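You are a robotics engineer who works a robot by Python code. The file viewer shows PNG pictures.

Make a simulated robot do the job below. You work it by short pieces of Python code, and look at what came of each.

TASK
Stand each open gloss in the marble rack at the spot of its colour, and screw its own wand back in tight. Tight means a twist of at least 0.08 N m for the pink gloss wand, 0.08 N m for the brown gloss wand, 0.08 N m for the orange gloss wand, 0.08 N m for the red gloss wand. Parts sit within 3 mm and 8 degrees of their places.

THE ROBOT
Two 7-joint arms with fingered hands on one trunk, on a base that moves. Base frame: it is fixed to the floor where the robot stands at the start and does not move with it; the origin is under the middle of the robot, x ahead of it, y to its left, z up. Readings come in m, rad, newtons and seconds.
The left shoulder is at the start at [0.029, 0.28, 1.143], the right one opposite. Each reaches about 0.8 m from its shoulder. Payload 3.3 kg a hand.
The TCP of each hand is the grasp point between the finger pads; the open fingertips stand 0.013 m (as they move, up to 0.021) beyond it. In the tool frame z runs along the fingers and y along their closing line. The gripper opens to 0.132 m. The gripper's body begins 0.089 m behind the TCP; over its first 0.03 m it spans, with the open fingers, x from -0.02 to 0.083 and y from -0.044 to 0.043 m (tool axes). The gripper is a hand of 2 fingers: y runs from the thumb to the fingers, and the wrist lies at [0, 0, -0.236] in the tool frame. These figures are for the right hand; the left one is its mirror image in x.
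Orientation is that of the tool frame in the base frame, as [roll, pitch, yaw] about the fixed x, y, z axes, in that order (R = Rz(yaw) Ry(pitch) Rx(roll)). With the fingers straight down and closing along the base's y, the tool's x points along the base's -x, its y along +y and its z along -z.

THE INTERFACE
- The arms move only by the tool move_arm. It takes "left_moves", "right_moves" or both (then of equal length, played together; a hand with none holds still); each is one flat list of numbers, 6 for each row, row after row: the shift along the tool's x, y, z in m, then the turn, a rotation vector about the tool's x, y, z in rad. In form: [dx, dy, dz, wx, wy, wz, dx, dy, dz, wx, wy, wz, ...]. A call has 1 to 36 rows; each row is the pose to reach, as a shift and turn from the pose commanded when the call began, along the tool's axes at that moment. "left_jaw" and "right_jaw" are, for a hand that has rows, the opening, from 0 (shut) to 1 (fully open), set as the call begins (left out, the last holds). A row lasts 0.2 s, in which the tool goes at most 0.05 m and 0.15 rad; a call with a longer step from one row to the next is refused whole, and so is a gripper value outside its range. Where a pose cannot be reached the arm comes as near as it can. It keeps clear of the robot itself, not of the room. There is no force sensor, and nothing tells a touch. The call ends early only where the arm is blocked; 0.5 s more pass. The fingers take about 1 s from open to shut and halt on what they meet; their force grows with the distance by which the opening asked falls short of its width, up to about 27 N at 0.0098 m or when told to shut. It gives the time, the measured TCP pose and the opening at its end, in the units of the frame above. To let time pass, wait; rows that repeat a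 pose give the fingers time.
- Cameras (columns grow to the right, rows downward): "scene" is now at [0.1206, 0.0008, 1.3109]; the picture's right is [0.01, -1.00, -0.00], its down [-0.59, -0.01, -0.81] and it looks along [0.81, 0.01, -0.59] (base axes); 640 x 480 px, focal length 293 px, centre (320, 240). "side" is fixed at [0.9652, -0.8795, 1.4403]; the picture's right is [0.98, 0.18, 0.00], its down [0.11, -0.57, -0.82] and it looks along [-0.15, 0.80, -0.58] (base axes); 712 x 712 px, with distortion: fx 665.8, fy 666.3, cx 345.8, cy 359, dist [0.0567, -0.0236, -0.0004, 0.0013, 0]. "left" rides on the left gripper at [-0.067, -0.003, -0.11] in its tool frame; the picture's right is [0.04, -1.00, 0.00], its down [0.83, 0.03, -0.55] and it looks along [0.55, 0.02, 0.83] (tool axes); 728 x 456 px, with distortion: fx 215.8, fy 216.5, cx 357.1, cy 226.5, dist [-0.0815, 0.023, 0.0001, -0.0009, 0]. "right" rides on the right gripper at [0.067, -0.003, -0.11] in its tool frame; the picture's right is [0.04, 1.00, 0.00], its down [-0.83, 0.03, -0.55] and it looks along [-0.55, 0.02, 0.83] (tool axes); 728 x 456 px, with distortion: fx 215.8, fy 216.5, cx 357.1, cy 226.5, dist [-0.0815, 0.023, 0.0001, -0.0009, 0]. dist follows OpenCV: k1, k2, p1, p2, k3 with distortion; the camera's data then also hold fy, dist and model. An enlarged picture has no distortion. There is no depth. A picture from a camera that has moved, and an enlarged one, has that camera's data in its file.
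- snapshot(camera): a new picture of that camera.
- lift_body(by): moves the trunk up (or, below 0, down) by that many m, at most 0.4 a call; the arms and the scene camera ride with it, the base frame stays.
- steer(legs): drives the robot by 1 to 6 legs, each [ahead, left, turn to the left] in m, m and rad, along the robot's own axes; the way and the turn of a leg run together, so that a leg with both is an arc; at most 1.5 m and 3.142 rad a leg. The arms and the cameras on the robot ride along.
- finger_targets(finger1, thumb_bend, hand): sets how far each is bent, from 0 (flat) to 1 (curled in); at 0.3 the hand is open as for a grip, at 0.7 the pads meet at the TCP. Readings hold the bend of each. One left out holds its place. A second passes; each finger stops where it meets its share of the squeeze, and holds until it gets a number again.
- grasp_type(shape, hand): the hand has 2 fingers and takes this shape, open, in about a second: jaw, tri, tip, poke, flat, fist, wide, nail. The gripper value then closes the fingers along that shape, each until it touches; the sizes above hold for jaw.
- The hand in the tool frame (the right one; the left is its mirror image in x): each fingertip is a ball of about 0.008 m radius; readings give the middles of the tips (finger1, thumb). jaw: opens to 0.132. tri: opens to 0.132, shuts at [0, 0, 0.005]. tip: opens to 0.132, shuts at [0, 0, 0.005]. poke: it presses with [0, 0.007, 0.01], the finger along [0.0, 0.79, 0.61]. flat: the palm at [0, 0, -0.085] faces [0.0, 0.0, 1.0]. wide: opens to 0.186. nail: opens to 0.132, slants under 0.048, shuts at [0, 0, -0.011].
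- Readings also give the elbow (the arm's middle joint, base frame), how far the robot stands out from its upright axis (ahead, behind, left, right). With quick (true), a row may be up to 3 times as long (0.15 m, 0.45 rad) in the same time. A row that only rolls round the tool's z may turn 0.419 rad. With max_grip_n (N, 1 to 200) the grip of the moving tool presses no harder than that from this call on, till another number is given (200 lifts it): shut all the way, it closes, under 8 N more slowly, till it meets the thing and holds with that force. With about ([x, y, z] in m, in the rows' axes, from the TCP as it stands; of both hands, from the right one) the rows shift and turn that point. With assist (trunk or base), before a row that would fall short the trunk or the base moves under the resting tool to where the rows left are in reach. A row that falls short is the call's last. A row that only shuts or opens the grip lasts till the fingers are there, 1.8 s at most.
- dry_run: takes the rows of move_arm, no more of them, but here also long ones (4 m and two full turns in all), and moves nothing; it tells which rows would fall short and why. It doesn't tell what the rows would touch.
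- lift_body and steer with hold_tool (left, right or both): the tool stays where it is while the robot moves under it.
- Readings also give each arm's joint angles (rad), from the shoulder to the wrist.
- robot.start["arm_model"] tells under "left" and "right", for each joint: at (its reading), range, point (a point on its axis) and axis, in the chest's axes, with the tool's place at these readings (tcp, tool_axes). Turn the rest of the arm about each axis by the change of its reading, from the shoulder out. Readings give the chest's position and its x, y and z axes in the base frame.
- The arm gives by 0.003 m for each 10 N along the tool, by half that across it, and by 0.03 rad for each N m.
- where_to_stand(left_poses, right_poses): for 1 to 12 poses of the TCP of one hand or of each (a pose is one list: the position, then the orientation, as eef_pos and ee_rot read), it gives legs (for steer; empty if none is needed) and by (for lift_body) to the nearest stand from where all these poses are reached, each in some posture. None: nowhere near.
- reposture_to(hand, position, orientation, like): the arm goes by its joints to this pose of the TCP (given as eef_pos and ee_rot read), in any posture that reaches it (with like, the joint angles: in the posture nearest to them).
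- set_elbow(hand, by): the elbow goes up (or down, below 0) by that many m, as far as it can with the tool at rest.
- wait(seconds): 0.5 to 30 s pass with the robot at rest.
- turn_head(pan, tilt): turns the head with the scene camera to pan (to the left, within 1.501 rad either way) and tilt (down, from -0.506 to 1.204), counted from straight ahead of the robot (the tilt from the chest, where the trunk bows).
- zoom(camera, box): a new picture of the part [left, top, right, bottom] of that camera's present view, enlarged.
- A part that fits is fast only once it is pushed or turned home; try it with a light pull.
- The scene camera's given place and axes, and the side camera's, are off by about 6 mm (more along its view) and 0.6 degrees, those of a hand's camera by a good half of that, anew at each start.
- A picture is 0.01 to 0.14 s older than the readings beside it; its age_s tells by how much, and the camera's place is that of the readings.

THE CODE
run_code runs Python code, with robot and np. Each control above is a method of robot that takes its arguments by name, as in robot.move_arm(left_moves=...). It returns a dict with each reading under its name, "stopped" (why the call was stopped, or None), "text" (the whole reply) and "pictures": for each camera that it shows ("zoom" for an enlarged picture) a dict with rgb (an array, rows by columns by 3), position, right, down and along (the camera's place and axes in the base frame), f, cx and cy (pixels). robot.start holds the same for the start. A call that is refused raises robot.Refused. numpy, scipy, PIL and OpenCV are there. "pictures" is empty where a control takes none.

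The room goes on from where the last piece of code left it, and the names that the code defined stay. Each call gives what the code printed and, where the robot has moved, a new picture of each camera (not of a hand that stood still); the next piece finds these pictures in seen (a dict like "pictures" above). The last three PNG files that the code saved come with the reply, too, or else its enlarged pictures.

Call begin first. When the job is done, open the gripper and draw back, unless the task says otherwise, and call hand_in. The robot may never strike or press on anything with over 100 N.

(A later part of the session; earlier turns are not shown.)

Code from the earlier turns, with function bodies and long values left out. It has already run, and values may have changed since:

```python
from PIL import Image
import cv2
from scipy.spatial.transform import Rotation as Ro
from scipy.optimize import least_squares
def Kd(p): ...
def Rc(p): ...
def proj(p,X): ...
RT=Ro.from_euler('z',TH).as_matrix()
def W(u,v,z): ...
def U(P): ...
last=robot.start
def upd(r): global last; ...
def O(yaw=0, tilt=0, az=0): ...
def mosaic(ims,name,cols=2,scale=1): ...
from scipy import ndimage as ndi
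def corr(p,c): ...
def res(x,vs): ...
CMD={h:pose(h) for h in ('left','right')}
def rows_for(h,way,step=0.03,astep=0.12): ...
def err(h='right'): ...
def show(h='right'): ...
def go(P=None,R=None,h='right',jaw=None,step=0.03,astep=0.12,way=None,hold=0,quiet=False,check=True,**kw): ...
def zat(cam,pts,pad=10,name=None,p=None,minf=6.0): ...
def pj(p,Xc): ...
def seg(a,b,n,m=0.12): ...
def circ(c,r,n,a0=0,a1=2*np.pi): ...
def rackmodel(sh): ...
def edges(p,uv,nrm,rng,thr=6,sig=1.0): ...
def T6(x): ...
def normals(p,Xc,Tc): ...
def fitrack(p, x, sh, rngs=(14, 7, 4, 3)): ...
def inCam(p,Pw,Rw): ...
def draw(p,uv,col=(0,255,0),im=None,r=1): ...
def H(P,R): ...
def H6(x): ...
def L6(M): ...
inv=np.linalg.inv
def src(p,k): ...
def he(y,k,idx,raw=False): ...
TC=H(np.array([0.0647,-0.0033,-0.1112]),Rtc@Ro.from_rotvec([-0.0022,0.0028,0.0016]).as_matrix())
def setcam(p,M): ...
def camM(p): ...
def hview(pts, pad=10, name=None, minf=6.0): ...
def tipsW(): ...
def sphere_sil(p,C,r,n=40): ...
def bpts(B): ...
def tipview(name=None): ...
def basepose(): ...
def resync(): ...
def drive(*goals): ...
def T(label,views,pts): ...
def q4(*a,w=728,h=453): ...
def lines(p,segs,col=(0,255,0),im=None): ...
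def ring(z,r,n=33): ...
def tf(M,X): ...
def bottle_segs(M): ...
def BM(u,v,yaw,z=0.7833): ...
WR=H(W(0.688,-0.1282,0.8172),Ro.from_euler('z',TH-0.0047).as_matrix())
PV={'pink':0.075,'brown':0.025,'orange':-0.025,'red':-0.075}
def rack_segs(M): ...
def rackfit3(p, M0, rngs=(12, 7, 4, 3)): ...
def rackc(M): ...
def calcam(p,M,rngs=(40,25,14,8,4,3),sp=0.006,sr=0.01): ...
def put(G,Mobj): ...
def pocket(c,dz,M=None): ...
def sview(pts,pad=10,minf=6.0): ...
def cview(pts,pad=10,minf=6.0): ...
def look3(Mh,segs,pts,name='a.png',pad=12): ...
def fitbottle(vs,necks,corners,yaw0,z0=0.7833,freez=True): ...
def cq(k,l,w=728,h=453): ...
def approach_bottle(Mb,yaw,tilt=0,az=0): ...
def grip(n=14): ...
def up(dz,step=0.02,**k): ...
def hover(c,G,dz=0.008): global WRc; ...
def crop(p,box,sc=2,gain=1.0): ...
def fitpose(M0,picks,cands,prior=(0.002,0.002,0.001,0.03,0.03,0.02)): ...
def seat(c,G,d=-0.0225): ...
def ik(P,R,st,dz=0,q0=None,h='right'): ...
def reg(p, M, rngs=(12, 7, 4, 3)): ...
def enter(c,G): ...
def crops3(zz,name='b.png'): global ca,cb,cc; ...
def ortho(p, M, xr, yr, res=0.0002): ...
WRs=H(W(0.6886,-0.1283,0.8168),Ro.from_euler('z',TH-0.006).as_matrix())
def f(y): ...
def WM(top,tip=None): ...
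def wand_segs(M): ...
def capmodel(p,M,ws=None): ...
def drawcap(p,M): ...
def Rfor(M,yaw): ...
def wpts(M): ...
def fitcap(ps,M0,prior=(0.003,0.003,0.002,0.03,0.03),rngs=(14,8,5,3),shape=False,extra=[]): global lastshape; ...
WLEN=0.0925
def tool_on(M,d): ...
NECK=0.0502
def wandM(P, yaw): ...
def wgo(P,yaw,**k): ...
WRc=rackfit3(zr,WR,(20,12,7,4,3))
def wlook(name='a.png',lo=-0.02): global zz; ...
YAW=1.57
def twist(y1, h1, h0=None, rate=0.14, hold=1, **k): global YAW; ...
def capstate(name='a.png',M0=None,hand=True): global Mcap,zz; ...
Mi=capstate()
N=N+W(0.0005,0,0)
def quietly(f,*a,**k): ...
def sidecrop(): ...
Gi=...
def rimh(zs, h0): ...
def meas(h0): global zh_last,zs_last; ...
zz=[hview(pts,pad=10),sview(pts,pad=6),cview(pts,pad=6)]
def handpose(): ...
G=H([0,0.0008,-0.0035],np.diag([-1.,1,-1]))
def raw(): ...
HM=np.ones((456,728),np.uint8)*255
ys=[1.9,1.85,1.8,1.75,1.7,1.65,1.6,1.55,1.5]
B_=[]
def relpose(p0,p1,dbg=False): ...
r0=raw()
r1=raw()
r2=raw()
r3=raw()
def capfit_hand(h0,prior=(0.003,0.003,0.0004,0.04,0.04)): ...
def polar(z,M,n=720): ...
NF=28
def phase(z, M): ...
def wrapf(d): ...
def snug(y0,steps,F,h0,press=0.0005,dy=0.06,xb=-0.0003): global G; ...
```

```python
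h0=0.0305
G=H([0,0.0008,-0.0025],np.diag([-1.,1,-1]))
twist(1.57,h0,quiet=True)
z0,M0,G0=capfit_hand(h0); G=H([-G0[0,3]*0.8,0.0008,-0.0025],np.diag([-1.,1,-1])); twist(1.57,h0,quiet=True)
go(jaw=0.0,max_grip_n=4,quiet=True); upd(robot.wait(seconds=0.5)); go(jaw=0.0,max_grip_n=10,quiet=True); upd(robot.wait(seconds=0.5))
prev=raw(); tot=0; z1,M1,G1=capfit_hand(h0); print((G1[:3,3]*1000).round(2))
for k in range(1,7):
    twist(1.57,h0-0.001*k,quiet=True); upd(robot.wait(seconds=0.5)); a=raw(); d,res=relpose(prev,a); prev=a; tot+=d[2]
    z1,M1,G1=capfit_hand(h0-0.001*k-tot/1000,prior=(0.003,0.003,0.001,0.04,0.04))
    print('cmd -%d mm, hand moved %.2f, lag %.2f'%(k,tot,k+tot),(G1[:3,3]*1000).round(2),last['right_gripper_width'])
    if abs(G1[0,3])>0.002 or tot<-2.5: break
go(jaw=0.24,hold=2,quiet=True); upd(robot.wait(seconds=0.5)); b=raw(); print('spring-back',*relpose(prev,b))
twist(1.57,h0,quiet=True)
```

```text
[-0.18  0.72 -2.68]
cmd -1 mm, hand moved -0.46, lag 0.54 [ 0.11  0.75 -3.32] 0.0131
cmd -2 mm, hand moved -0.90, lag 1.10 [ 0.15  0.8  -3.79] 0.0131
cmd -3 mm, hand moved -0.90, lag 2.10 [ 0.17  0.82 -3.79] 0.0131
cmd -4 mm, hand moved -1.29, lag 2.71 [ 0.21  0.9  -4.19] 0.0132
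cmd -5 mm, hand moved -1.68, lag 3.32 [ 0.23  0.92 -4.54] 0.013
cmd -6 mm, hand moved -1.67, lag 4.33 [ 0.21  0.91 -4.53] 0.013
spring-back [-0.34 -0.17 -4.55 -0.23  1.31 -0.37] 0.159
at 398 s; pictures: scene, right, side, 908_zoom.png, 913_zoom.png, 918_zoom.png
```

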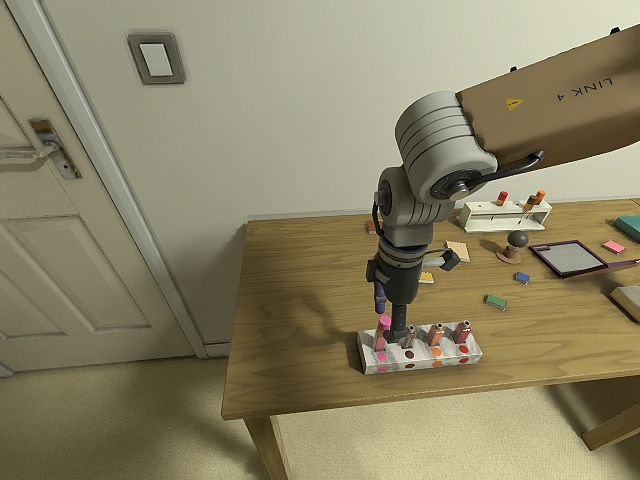

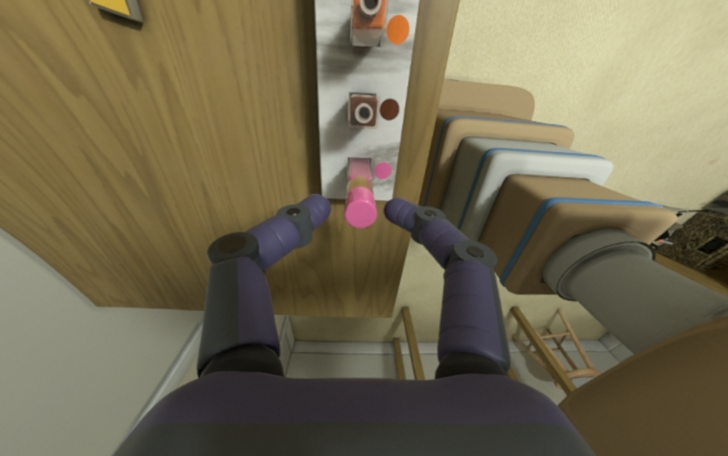

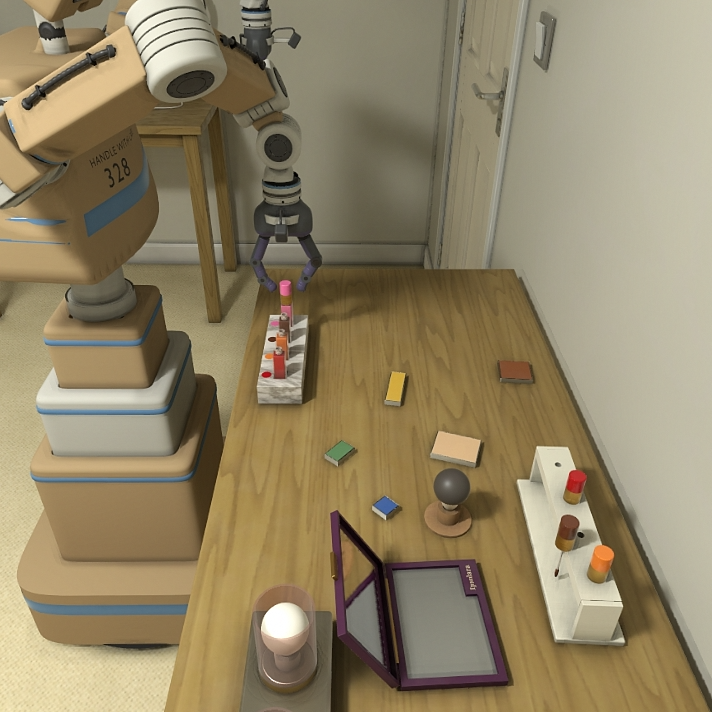

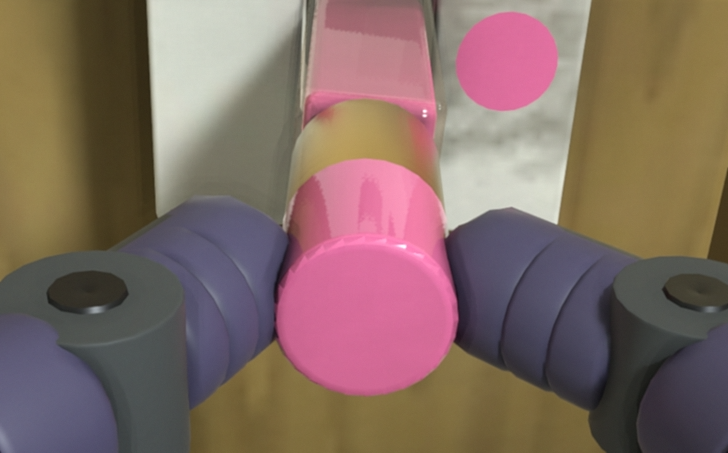

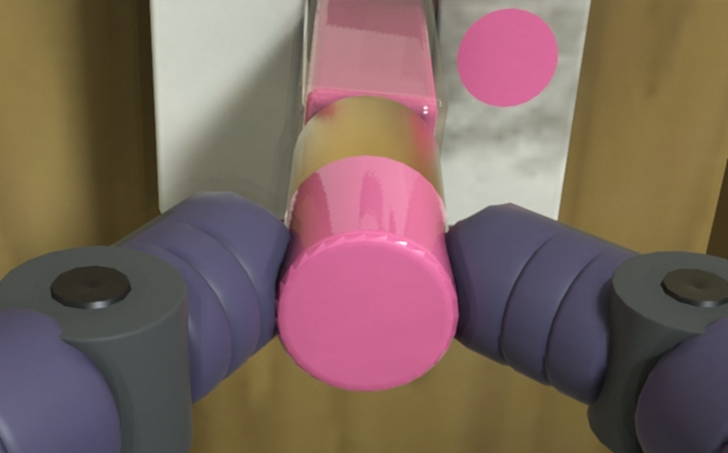

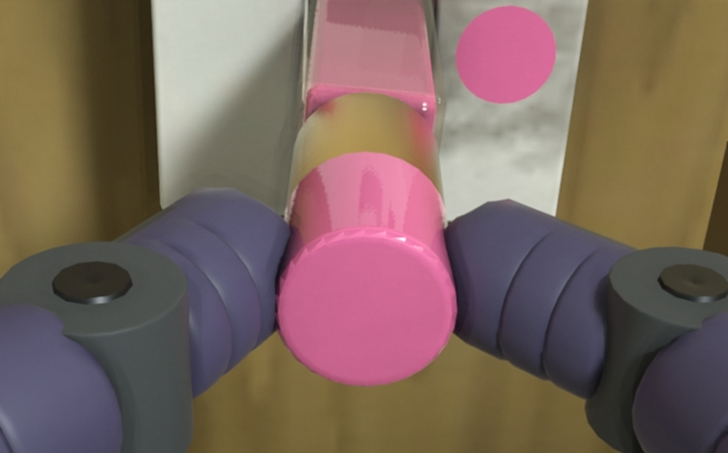

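```python
def to_wands():
    up(0.985-CMD['right'][0][2],0.015)
    xy,hd=basepose(); b=U(np.r_[xy,0])
    go(W(b[0]+0.365,b[1]-0.25,0.99),O(1.2),jaw=0.27)
    drive((0.315,-0.33,0),(0.315,-0.33,0.52),(0.457,-0.33,0.52))
    robot.turn_head(pan=-0.7,tilt=0.65)
def above_wand(Mw,yaw=1.57):
    go(way=[(tf(Mw,[0,0,0.075])[0]+W(-0.03,0.03,0),Rfor(Mw,yaw)),(tf(Mw,[0,0,0.05])[0],None)],step=0.025)
    go(tf(Mw,[0,0,0.03])[0],step=0.01,hold=2); upd(robot.wait(seconds=0.5))
    h1=hview(wpts(Mw),pad=14); M1=fitcap([h1],Mw,prior=(0.004,0.004,0.001,0.01,0.01),rngs=(35,20,12,8,5,3))
    go(tf(M1,[0,0,0.016])[0],step=0.006,hold=2); upd(robot.wait(seconds=0.5))
    h2=hview(wpts(M1),pad=14); M1=fitcap([h2],M1,prior=(0.003,0.003,0.001,0.01,0.01))
    print(L6(inv(H(*CMD['right']))@M1)[:3]*1000,U(M1[:3,3]),U(M1[:3,2]))
    pts=np.vstack([tipsW(),tf(M1,[0,0,-0.04])]); ims=[drawcap(h2,M1)]
    for z in (sview(pts),cview(pts)):
        im=drawcap(z,M1); ims.append(draw(z,proj(z,np.vstack([sphere_sil(z,c,0.008) for c in tipsW()])),im=im,col=(255,255,0)))
    mosaic(ims,'a.png',3,0.88); return M1
to_wands()
Mw=above_wand(WM(W(1.0262,-0.5568,0.888),W(1.0272,-0.5572,0.796)))
```

```text
right cmd [ 0.6901 -0.0547  0.985 ] err mm [-0.2  2.  -2.1] mrad [-4.  4.  2.] w 0.0309 q [2.388, 0.208, -2.096, 1.791, -1.073, 0.667, -0.024]
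right cmd [ 0.68   -0.1579  0.99  ] err mm [-0.4  2.6 -0.6] mrad [-1. -2.  5.] w 0.0347 q [2.468, 0.508, -2.183, 1.958, -1.164, 0.613, 0.143]
base [ 0.4556 -0.3263] 0.519560635170105
right cmd [ 0.8968 -0.3624  0.99  ] err mm [-0.1  0.9 -0.9] mrad [ 1. -0. -1.] w 0.0347 q [2.466, 0.506, -2.183, 1.953, -1.166, 0.616, 0.141]
right cmd [ 1.0257 -0.5566  0.938 ] err mm [ 1.   1.6 -1.3] mrad [-2.  1. -4.] w 0.0347 q [2.48, 0.902, -2.581, 1.606, -1.286, 0.469, -0.536]
right cmd [ 1.0259 -0.5567  0.918 ] err mm [-0.2  0.7 -0.9] mrad [-3. -2. -3.] w 0.0347 q [2.395, 0.955, -2.491, 1.614, -1.311, 0.393, -0.534]
cap fit [ 0.72  0.67  0.61  2.66  1.81  0.    0.   -0.  ] res 0.53
right cmd [ 1.0268 -0.5561  0.9046] err mm [ 1.1  0.5 -0.4] mrad [-2. -1. -4.] w 0.0347 q [2.356, 0.96, -2.487, 1.613, -1.279, 0.372, -0.525]
cap fit [-0.68 -0.8   0.09  4.99 -0.88  0.    0.   -0.  ] res 0.39
[ 0.7589  0.7042 15.9111] [ 1.0262 -0.5569  0.8887] [-0.0099 -0.0033  0.9999]
at 415 s; pictures: scene, right, left, side, a.png
```

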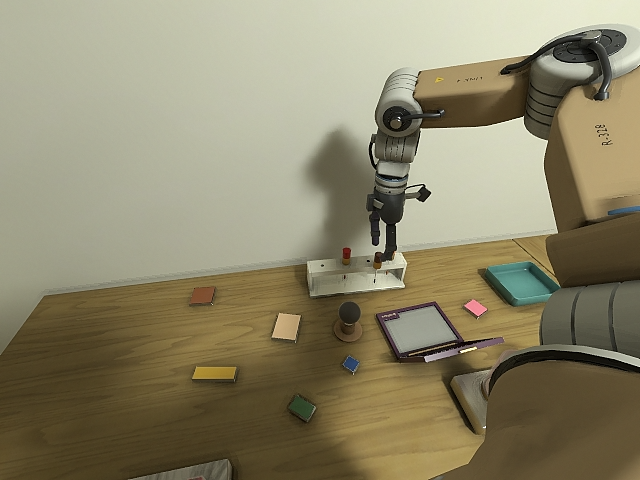

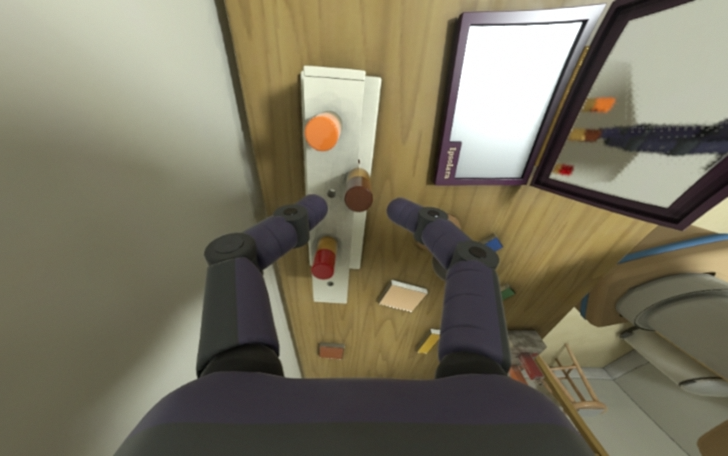

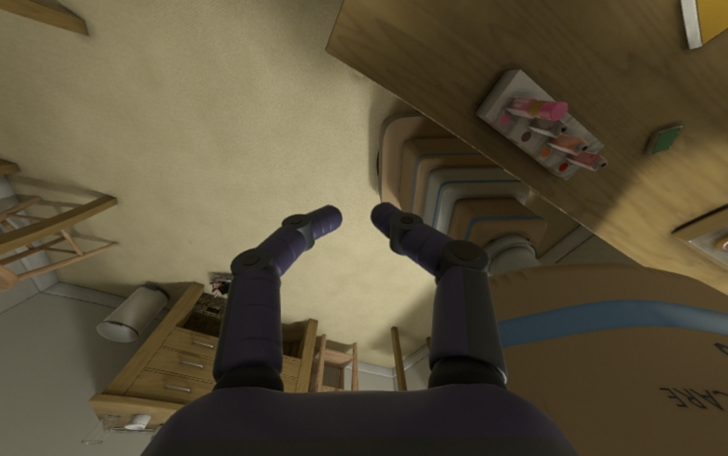

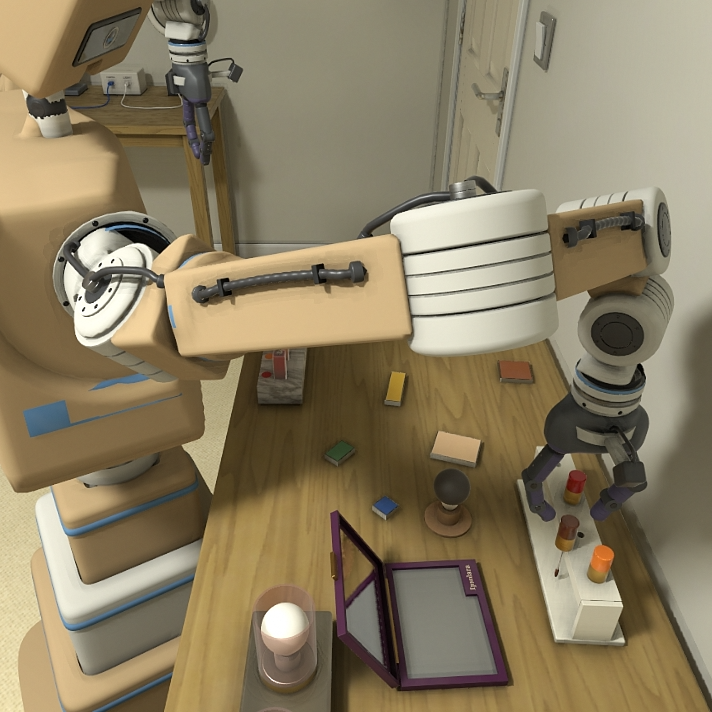

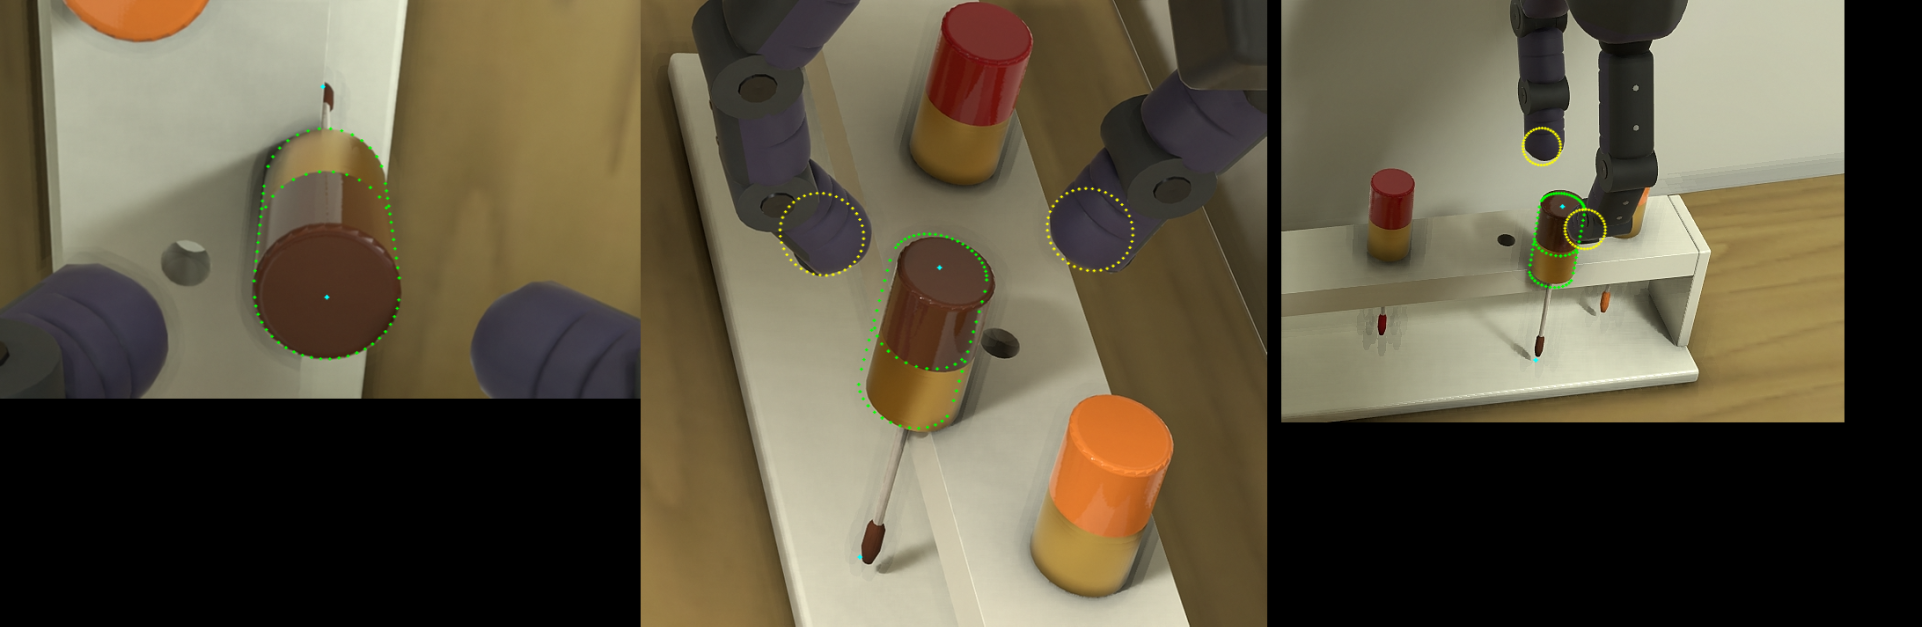

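```python
def pinch(Mw,d=0.008,yb=0.0012):
    R=CMD['right'][1]
    go(tool_on(Mw,d)-R@[0,yb,0],step=0.005,hold=2); upd(robot.wait(seconds=0.5))
    for it in range(3):
        h3=hview(wpts(Mw),pad=14); M1=fitcap([h3],Mw,prior=(0.003,0.003,0.0005,0.01,0.01)); g=L6(inv(H(*CMD['right']))@M1)[:3]; print(g*1000)
        if abs(g[0])<0.0005 and abs(g[1]-yb)<0.0006: break
        assert np.abs(g[:2]).max()<0.004
        go(CMD['right'][0]+R@[g[0]*0.8,(g[1]-yb)*0.8,0],hold=1,quiet=True); upd(robot.wait(seconds=0.5))
    go(jaw=0.0,max_grip_n=4,quiet=True); upd(robot.wait(seconds=1.0)); print(last['right_gripper_width'],last['right_fingertips'])
    h4=hview(wpts(Mw),pad=14); M2=fitcap([h4],M1,prior=(0.003,0.003,0.0005,0.02,0.02),rngs=(20,14,8,5,3))
    G=inv(H(*CMD['right']))@M2; print(G[:3,3]*1000,G[:3,2])
    pts=np.vstack([tipsW(),tf(Mw,[0,0,-0.04])])
    mosaic([drawcap(h4,M2),sview(pts),cview(pts)],'a.png',3,0.88); return G
G=pinch(Mw)
```

```text
right cmd [ 1.0275 -0.5569  0.8857] err mm [ 0.9 -0.9 -0.9] mrad [-3. -2. -4.] w 0.0347 q [2.271, 0.998, -2.402, 1.604, -1.299, 0.314, -0.539]
cap fit [ 0.38 -0.02 -0.18  6.3   0.47 -0.   -0.   -0.  ] res 0.31
[ 0.0369  0.8154 -2.8226]
0.0138 [[-0.0001, 0.0161, 0.0056], [-0.0003, -0.0151, 0.005]]
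cap fit [ 1.24  0.27  0.08 -4.22 25.26  0.   -0.    0.  ] res 0.39
[-0.2301 -0.4238 -2.9006] [ 0.0097 -0.0267 -0.9996]
at 419 s; pictures: scene, right, side, a.png
```

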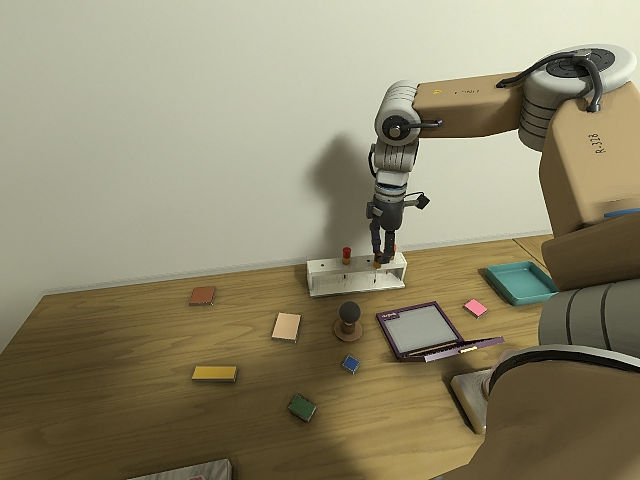

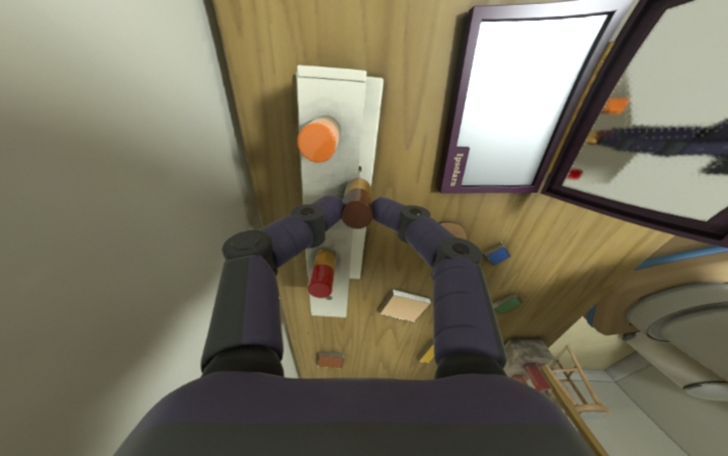

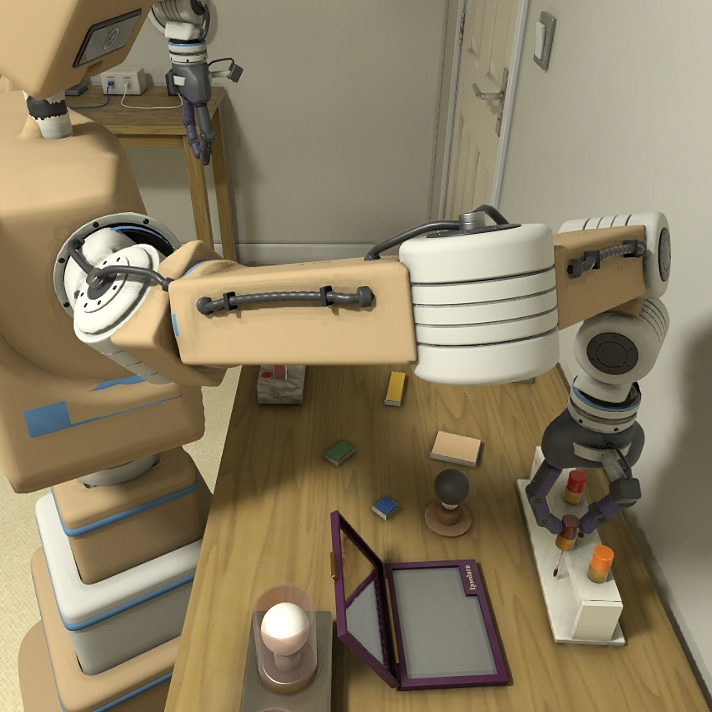

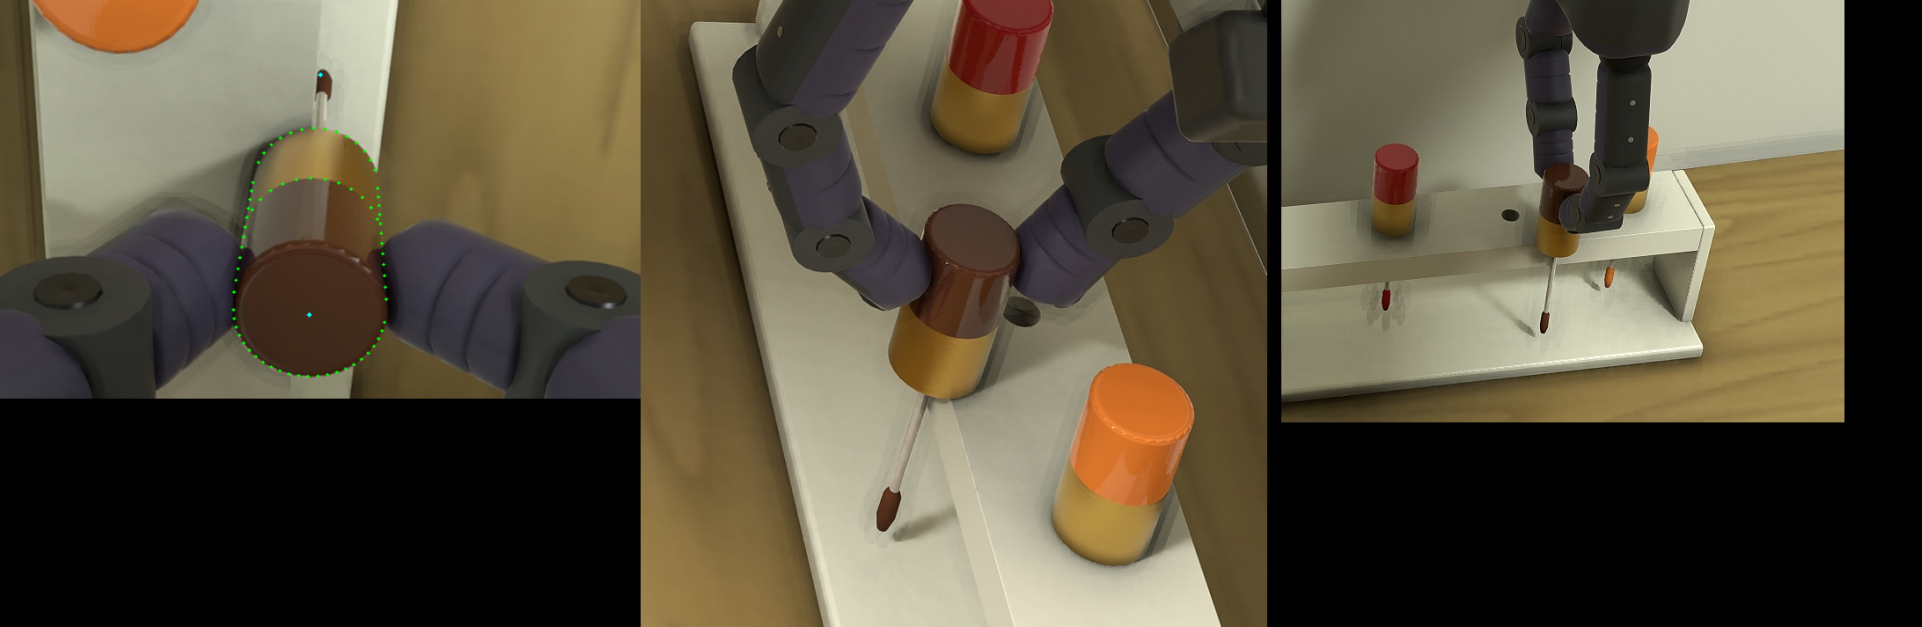

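```python
def inhand():
    global G
    Mh=H(*CMD['right'])@G; h5=hview(wpts(Mh),pad=14); M3=fitcap([h5],Mh,prior=(0.003,0.003,0.001,0.03,0.03),rngs=(20,14,8,5,3))
    G=inv(H(*CMD['right']))@M3; print('in hand',G[:3,3]*1000,G[:3,2]); return drawcap(h5,M3)
def to_rack(c):
    global WRc,N,YAW
    go(W(0.96,-0.44,0.975),O(1.57),step=0.02)
    go(W(0.895,-0.37,1.0),O(1.57),step=0.02)
    vb=-0.128+PV[c]+0.143
    drive((0.315,-0.33,0.52),(0.315,-0.10,0))
    drive((0.315,vb,0))
    robot.turn_head(pan=-0.1,tilt=0.7)
    inhand()
    N=tf(pocket(c,NECK),[0,0,0])[0]
    wgo(N+[0,0,WLEN+0.04],0.6,step=0.02,hold=2); upd(robot.wait(seconds=0.5))
    zr=hview(rackc(WR)); WRc=rackfit3(zr,WR,(20,12,7,4,3))
    N=tf(pocket(c,NECK,WRc),[0,0,0])[0]
    wgo(N+[0,0,WLEN+0.04],1.57,step=0.02)
    wgo(N+[0,0,WLEN+0.010],1.57,step=0.008,hold=2); YAW=1.57; upd(robot.wait(seconds=0.5))
    wlook()
P,R=CMD['right']
go(way=[(P+W(-0.006,0.0,0.003),R),(P+W(-0.022,0.003,0.015),R)],step=0.003)
go(jaw=0.0,max_grip_n=10); upd(robot.wait(seconds=0.5))
go(P+W(-0.04,0.03,0.065),O(1.57),step=0.015,hold=2)
inhand()
to_rack('brown')
```

```text
right cmd [ 1.0055 -0.5539  0.9007] err mm [-0.2 -1.1 -0.5] mrad [-3. -2. -4.] w 0.0138 q [2.339, 1.04, -2.375, 1.733, -1.363, 0.297, -0.464]
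right cmd [ 1.0055 -0.5539  0.9007] err mm [-0.3 -1.3 -0.6] mrad [-3. -2. -4.] w 0.0135 q [2.337, 1.04, -2.375, 1.731, -1.363, 0.298, -0.466]
right cmd [ 0.9875 -0.5269  0.9507] err mm [-0.1  0.6 -0.6] mrad [-3.  5. -0.] w 0.0128 q [2.454, 0.951, -2.358, 1.784, -1.424, 0.426, -0.372]
cap fit [ 0.33  0.03  0.07  3.39 -7.28  0.   -0.   -0.  ] res 0.27
in hand [-0.2637 -0.7604 -2.9579] [ 0.0131 -0.0194 -0.9997]
right cmd [ 0.96  -0.44   0.975] err mm [ 0.8  0.1 -0.4] mrad [ 1. -0. -1.] w 0.0128 q [2.44, 0.721, -2.285, 1.834, -1.311, 0.539, -0.082]
right cmd [ 0.895 -0.37   1.   ] err mm [ 1.1  1.7 -0.4] mrad [-0. -2. -1.] w 0.0128 q [2.449, 0.55, -2.101, 1.951, -1.271, 0.621, 0.258]
base [ 0.3155 -0.1011] 0.001667387774320045
right cmd [ 0.678  -0.3572  1.    ] err mm [ 0.2  0.4 -0.7] mrad [-1.  1. -1.] w 0.0133 q [2.447, 0.553, -2.1, 1.953, -1.271, 0.62, 0.258]
base [0.3131 0.0366] 0.0002361022057812967
right cmd [ 0.6776 -0.2183  1.    ] err mm [ 0.4  0.2 -0.9] mrad [-0. -1.  1.] w 0.0133 q [2.449, 0.555, -2.101, 1.953, -1.271, 0.62, 0.255]
cap fit [ -0.27  -0.08   0.47  -0.42 -10.1    0.     0.    -0.  ] res 0.32
in hand [-0.1728 -0.5022 -3.4323] [ 0.0127 -0.0093 -0.9999]
right cmd [ 0.6877 -0.1029  0.9965] err mm [ 0.7  0.7 -2. ] mrad [ 3.  2. -3.] w 0.0133 q [2.349, 0.209, -1.984, 1.754, -1.211, 0.665, 0.915]
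rack fit [ 0.43 -2.3   1.09  0.94] res 0.2 152
right cmd [ 0.688  -0.1057  0.9976] err mm [ 1.   2.7 -1.7] mrad [-0. -3. -4.] w 0.0133 q [2.436, 0.192, -2.096, 1.801, -1.066, 0.691, 0.003]
right cmd [ 0.688  -0.1057  0.9676] err mm [-0.2  2.7 -1.2] mrad [-0. -3. -4.] w 0.0133 q [2.368, 0.197, -2.103, 1.84, -1.042, 0.602, 0.04]
at 442 s; pictures: scene, right, left, side, a.png
```

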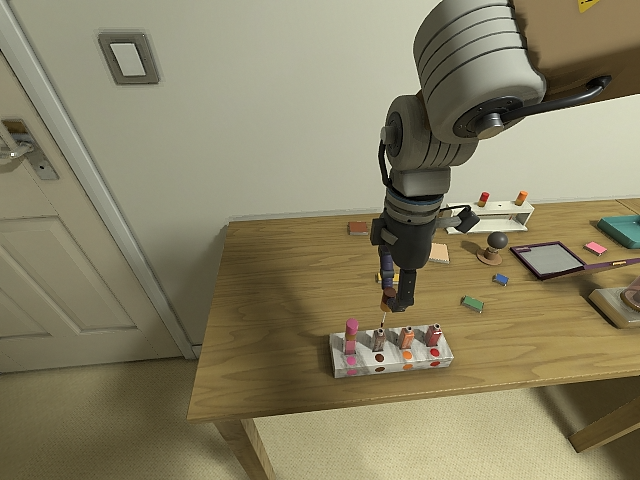

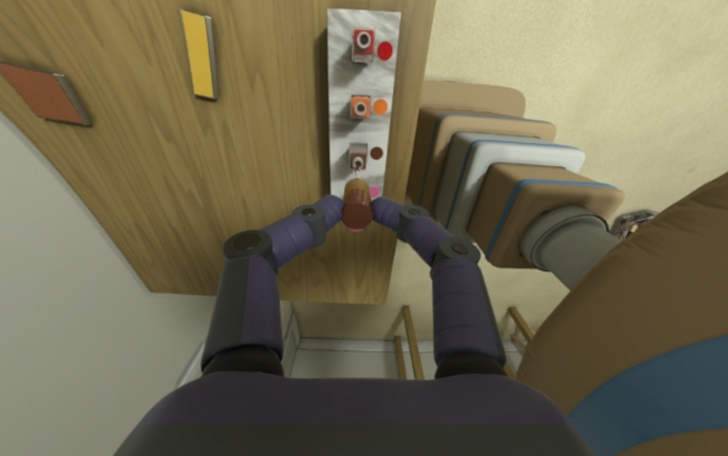

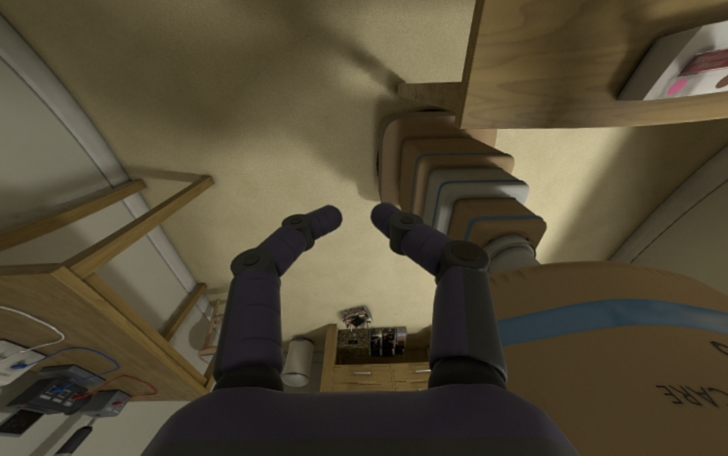

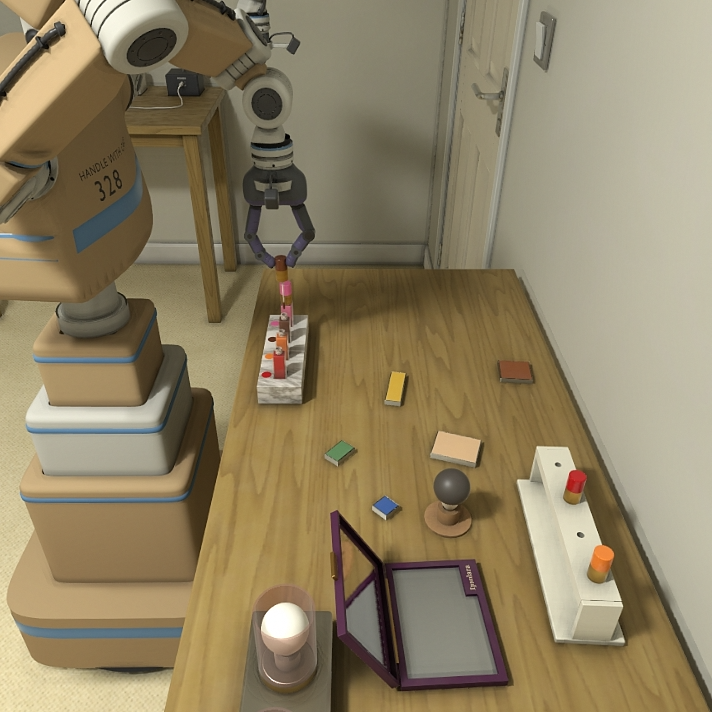

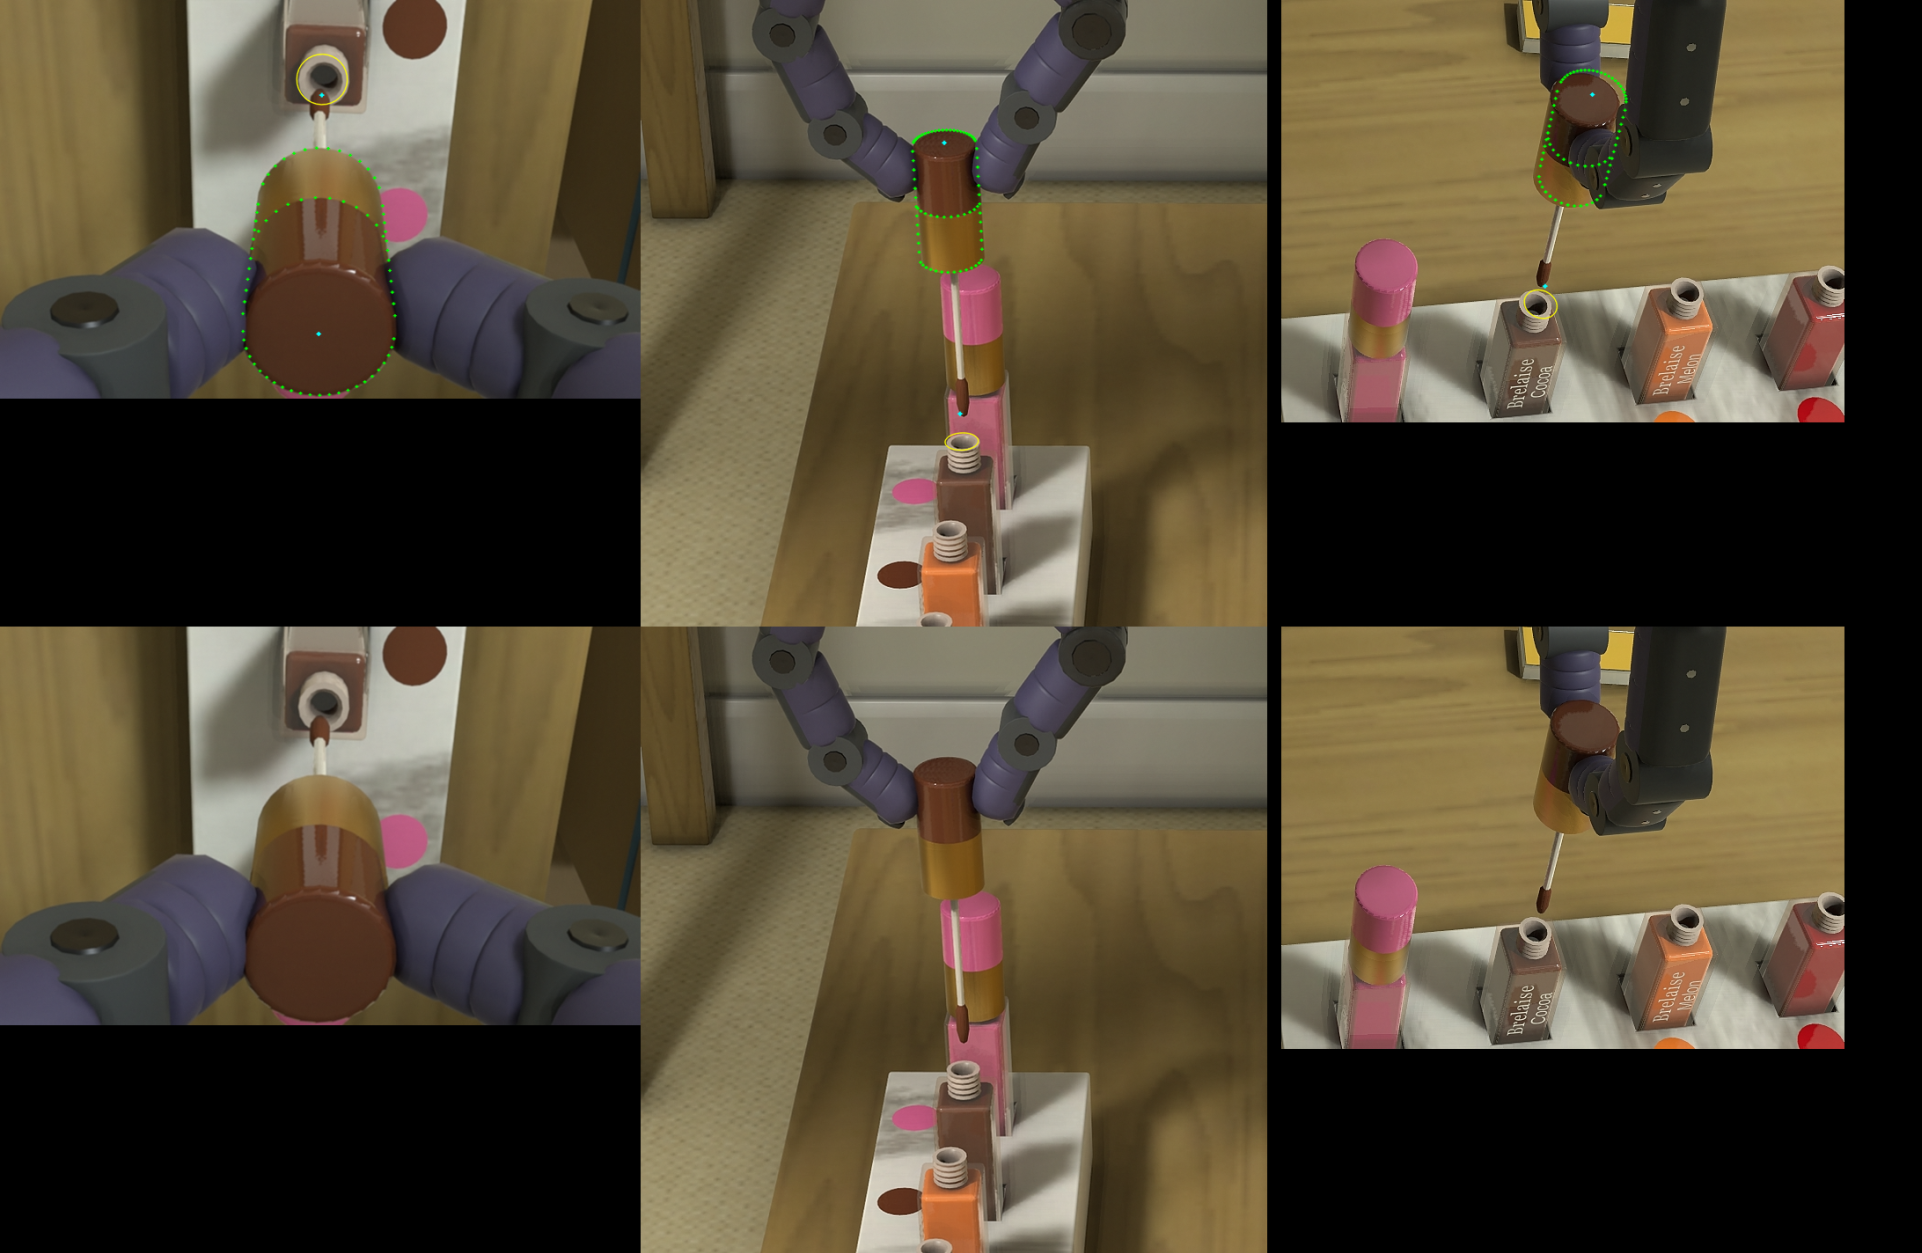

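```python
def rimh(zs,h0):
    y=np.zeros(2)
    def model(y):
        M=H(NS+RT@[y[0],0,h0+y[1]],RT); X,Tt=capmodel(zs,M); k=(X[:,2]<-0.027); return tf(M,X[k]),Tt[k]@RT.T
    Ci=inv(camM(zs))
    for rng in (7,4,2.5):
        X,Tt=model(y); uv,n=normals(zs,tf(Ci,X),Tt@Ci[:3,:3].T); e,ok=edges(zs,uv,n,rng,4)
        y=least_squares(lambda y:((pj(zs,tf(Ci,model(y)[0]))-e)*n).sum(1)[ok],y,loss='cauchy',f_scale=0.7,x_scale=1e-3).x
    return y[0],h0+y[1]
def sidepic(): return sview(np.vstack([NS+[0,0,0.04],NS+[0,0,-0.04]]),pad=6)
def meas(h0):
    global zs_last,zh_last,Gi,Mi
    Mh=H(N+[0,0,h0],(H(*CMD['right'])@G)[:3,:3])
    zs=sidepic(); zh=hview(np.vstack([N+[0,0,0.04],N+[0,0,-0.052]]),pad=10); zs_last,zh_last=zs,zh
    Mi=quietly(fitcap,[zh],Mh,prior=(0.003,0.003,0.001,0.03,0.03),rngs=(25,14,8,5,3)); Gi=inv(H(*CMD['right']))@Mi
    u,h_=rimh(zs,h0)
    print('yaw %.2f cmd %.1f | side u %.1f h %.2f | hand'%(YAW,((H(*CMD['right'])@G)[2,3]-N[2])*1000,u*1000,h_*1000),(Gi[:3,3]*1000).round(1),(Gi[:2,2]*1000).round(0),'| errz',err()[0].round(1)[2],'w',last['right_gripper_width'])
    return h_
def insert(c):
    global NS
    NS=tf(pocket(c,NECK,WRs),[0,0,0])[0]
    wgo(N+[0,0,WLEN+0.002],1.57,step=0.004)
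    for dz in (-0.004,-0.018):
        wgo(N+[0,0,WLEN+dz],1.57,step=0.0017,hold=1)
        if dz==-0.004: wlook('b.png'); mosaic(zz,'b.png',3,0.7)
        Mh=H(*CMD['right'])@G; M4=fitcap([hview(wpts(Mh),pad=14)],Mh,prior=(0.003,0.003,0.001,0.03,0.03)); d=L6(inv(Mh)@M4)
        assert np.abs(d[:3]).max()<0.0015 and np.abs(d[3:5]).max()<0.025,d
    wgo(N+[0,0,0.046],1.57,step=0.004,hold=1)
    twist(4.4,0.046,quiet=True); ims=[]
    for h_ in (0.042,0.039,0.0372,0.0358,0.0345):
        twist(YAW,h_,quiet=True); t=meas(max(h_,0.0353)); ims.append(sidecrop())
    mosaic(ims,'a.png',5,0.9); return t
NS=tf(pocket('pink',NECK,WRs),[0,0,0])[0]
N=N+W(-0.0005,0.0005,0)
hc=insert('brown')
```

```text
right cmd [ 0.6875 -0.1052  0.9596] err mm [-0.4  2.  -0.3] mrad [-1. -2. -4.] w 0.0133 q [2.349, 0.197, -2.105, 1.848, -1.035, 0.579, 0.049]
right cmd [ 0.6875 -0.1052  0.9536] err mm [-1.   2.  -1.5] mrad [ 1. -5. -5.] w 0.0133 q [2.337, 0.197, -2.105, 1.855, -1.03, 0.562, 0.058]
cap fit [ 0.04  0.06  0.01 -0.28 -3.59  0.   -0.   -0.  ] res 0.23
right cmd [ 0.6875 -0.1052  0.9396] err mm [ 0.6  2.1 -1.9] mrad [-1. -3. -5.] w 0.0133 q [2.309, 0.188, -2.131, 1.866, -0.998, 0.524, 0.072]
cap fit [-0.    0.02  0.1   0.31 -5.55  0.   -0.   -0.  ] res 0.25
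right cmd [ 0.6875 -0.1052  0.9111] err mm [-1.   1.7 -0.2] mrad [-1. -4. -5.] w 0.0133 q [2.241, 0.182, -2.149, 1.878, -0.979, 0.445, 0.086]
yaw 4.40 cmd 42.0 | side u -1.5 h 42.81 | hand [-0.3 -0.6 -3.4] [ 9. -4.] | errz -2.2 w 0.0133
yaw 4.40 cmd 39.0 | side u -1.4 h 39.78 | hand [-0.3 -0.6 -3.4] [10. -4.] | errz -1.9 w 0.0133
yaw 4.40 cmd 37.2 | side u -1.3 h 38.02 | hand [-0.3 -0.6 -3.4] [10. -4.] | errz -1.6 w 0.0133
yaw 4.40 cmd 35.8 | side u -1.2 h 35.96 | hand [-0.3 -0.6 -3.4] [11. -5.] | errz -1.0 w 0.0133
yaw 4.40 cmd 34.5 | side u -0.7 h 35.11 | hand [-0.1 -0.7 -3.8] [ 10. -15.] | errz -0.5 w 0.0133
at 456 s; pictures: scene, right, side, b.png, a.png
```

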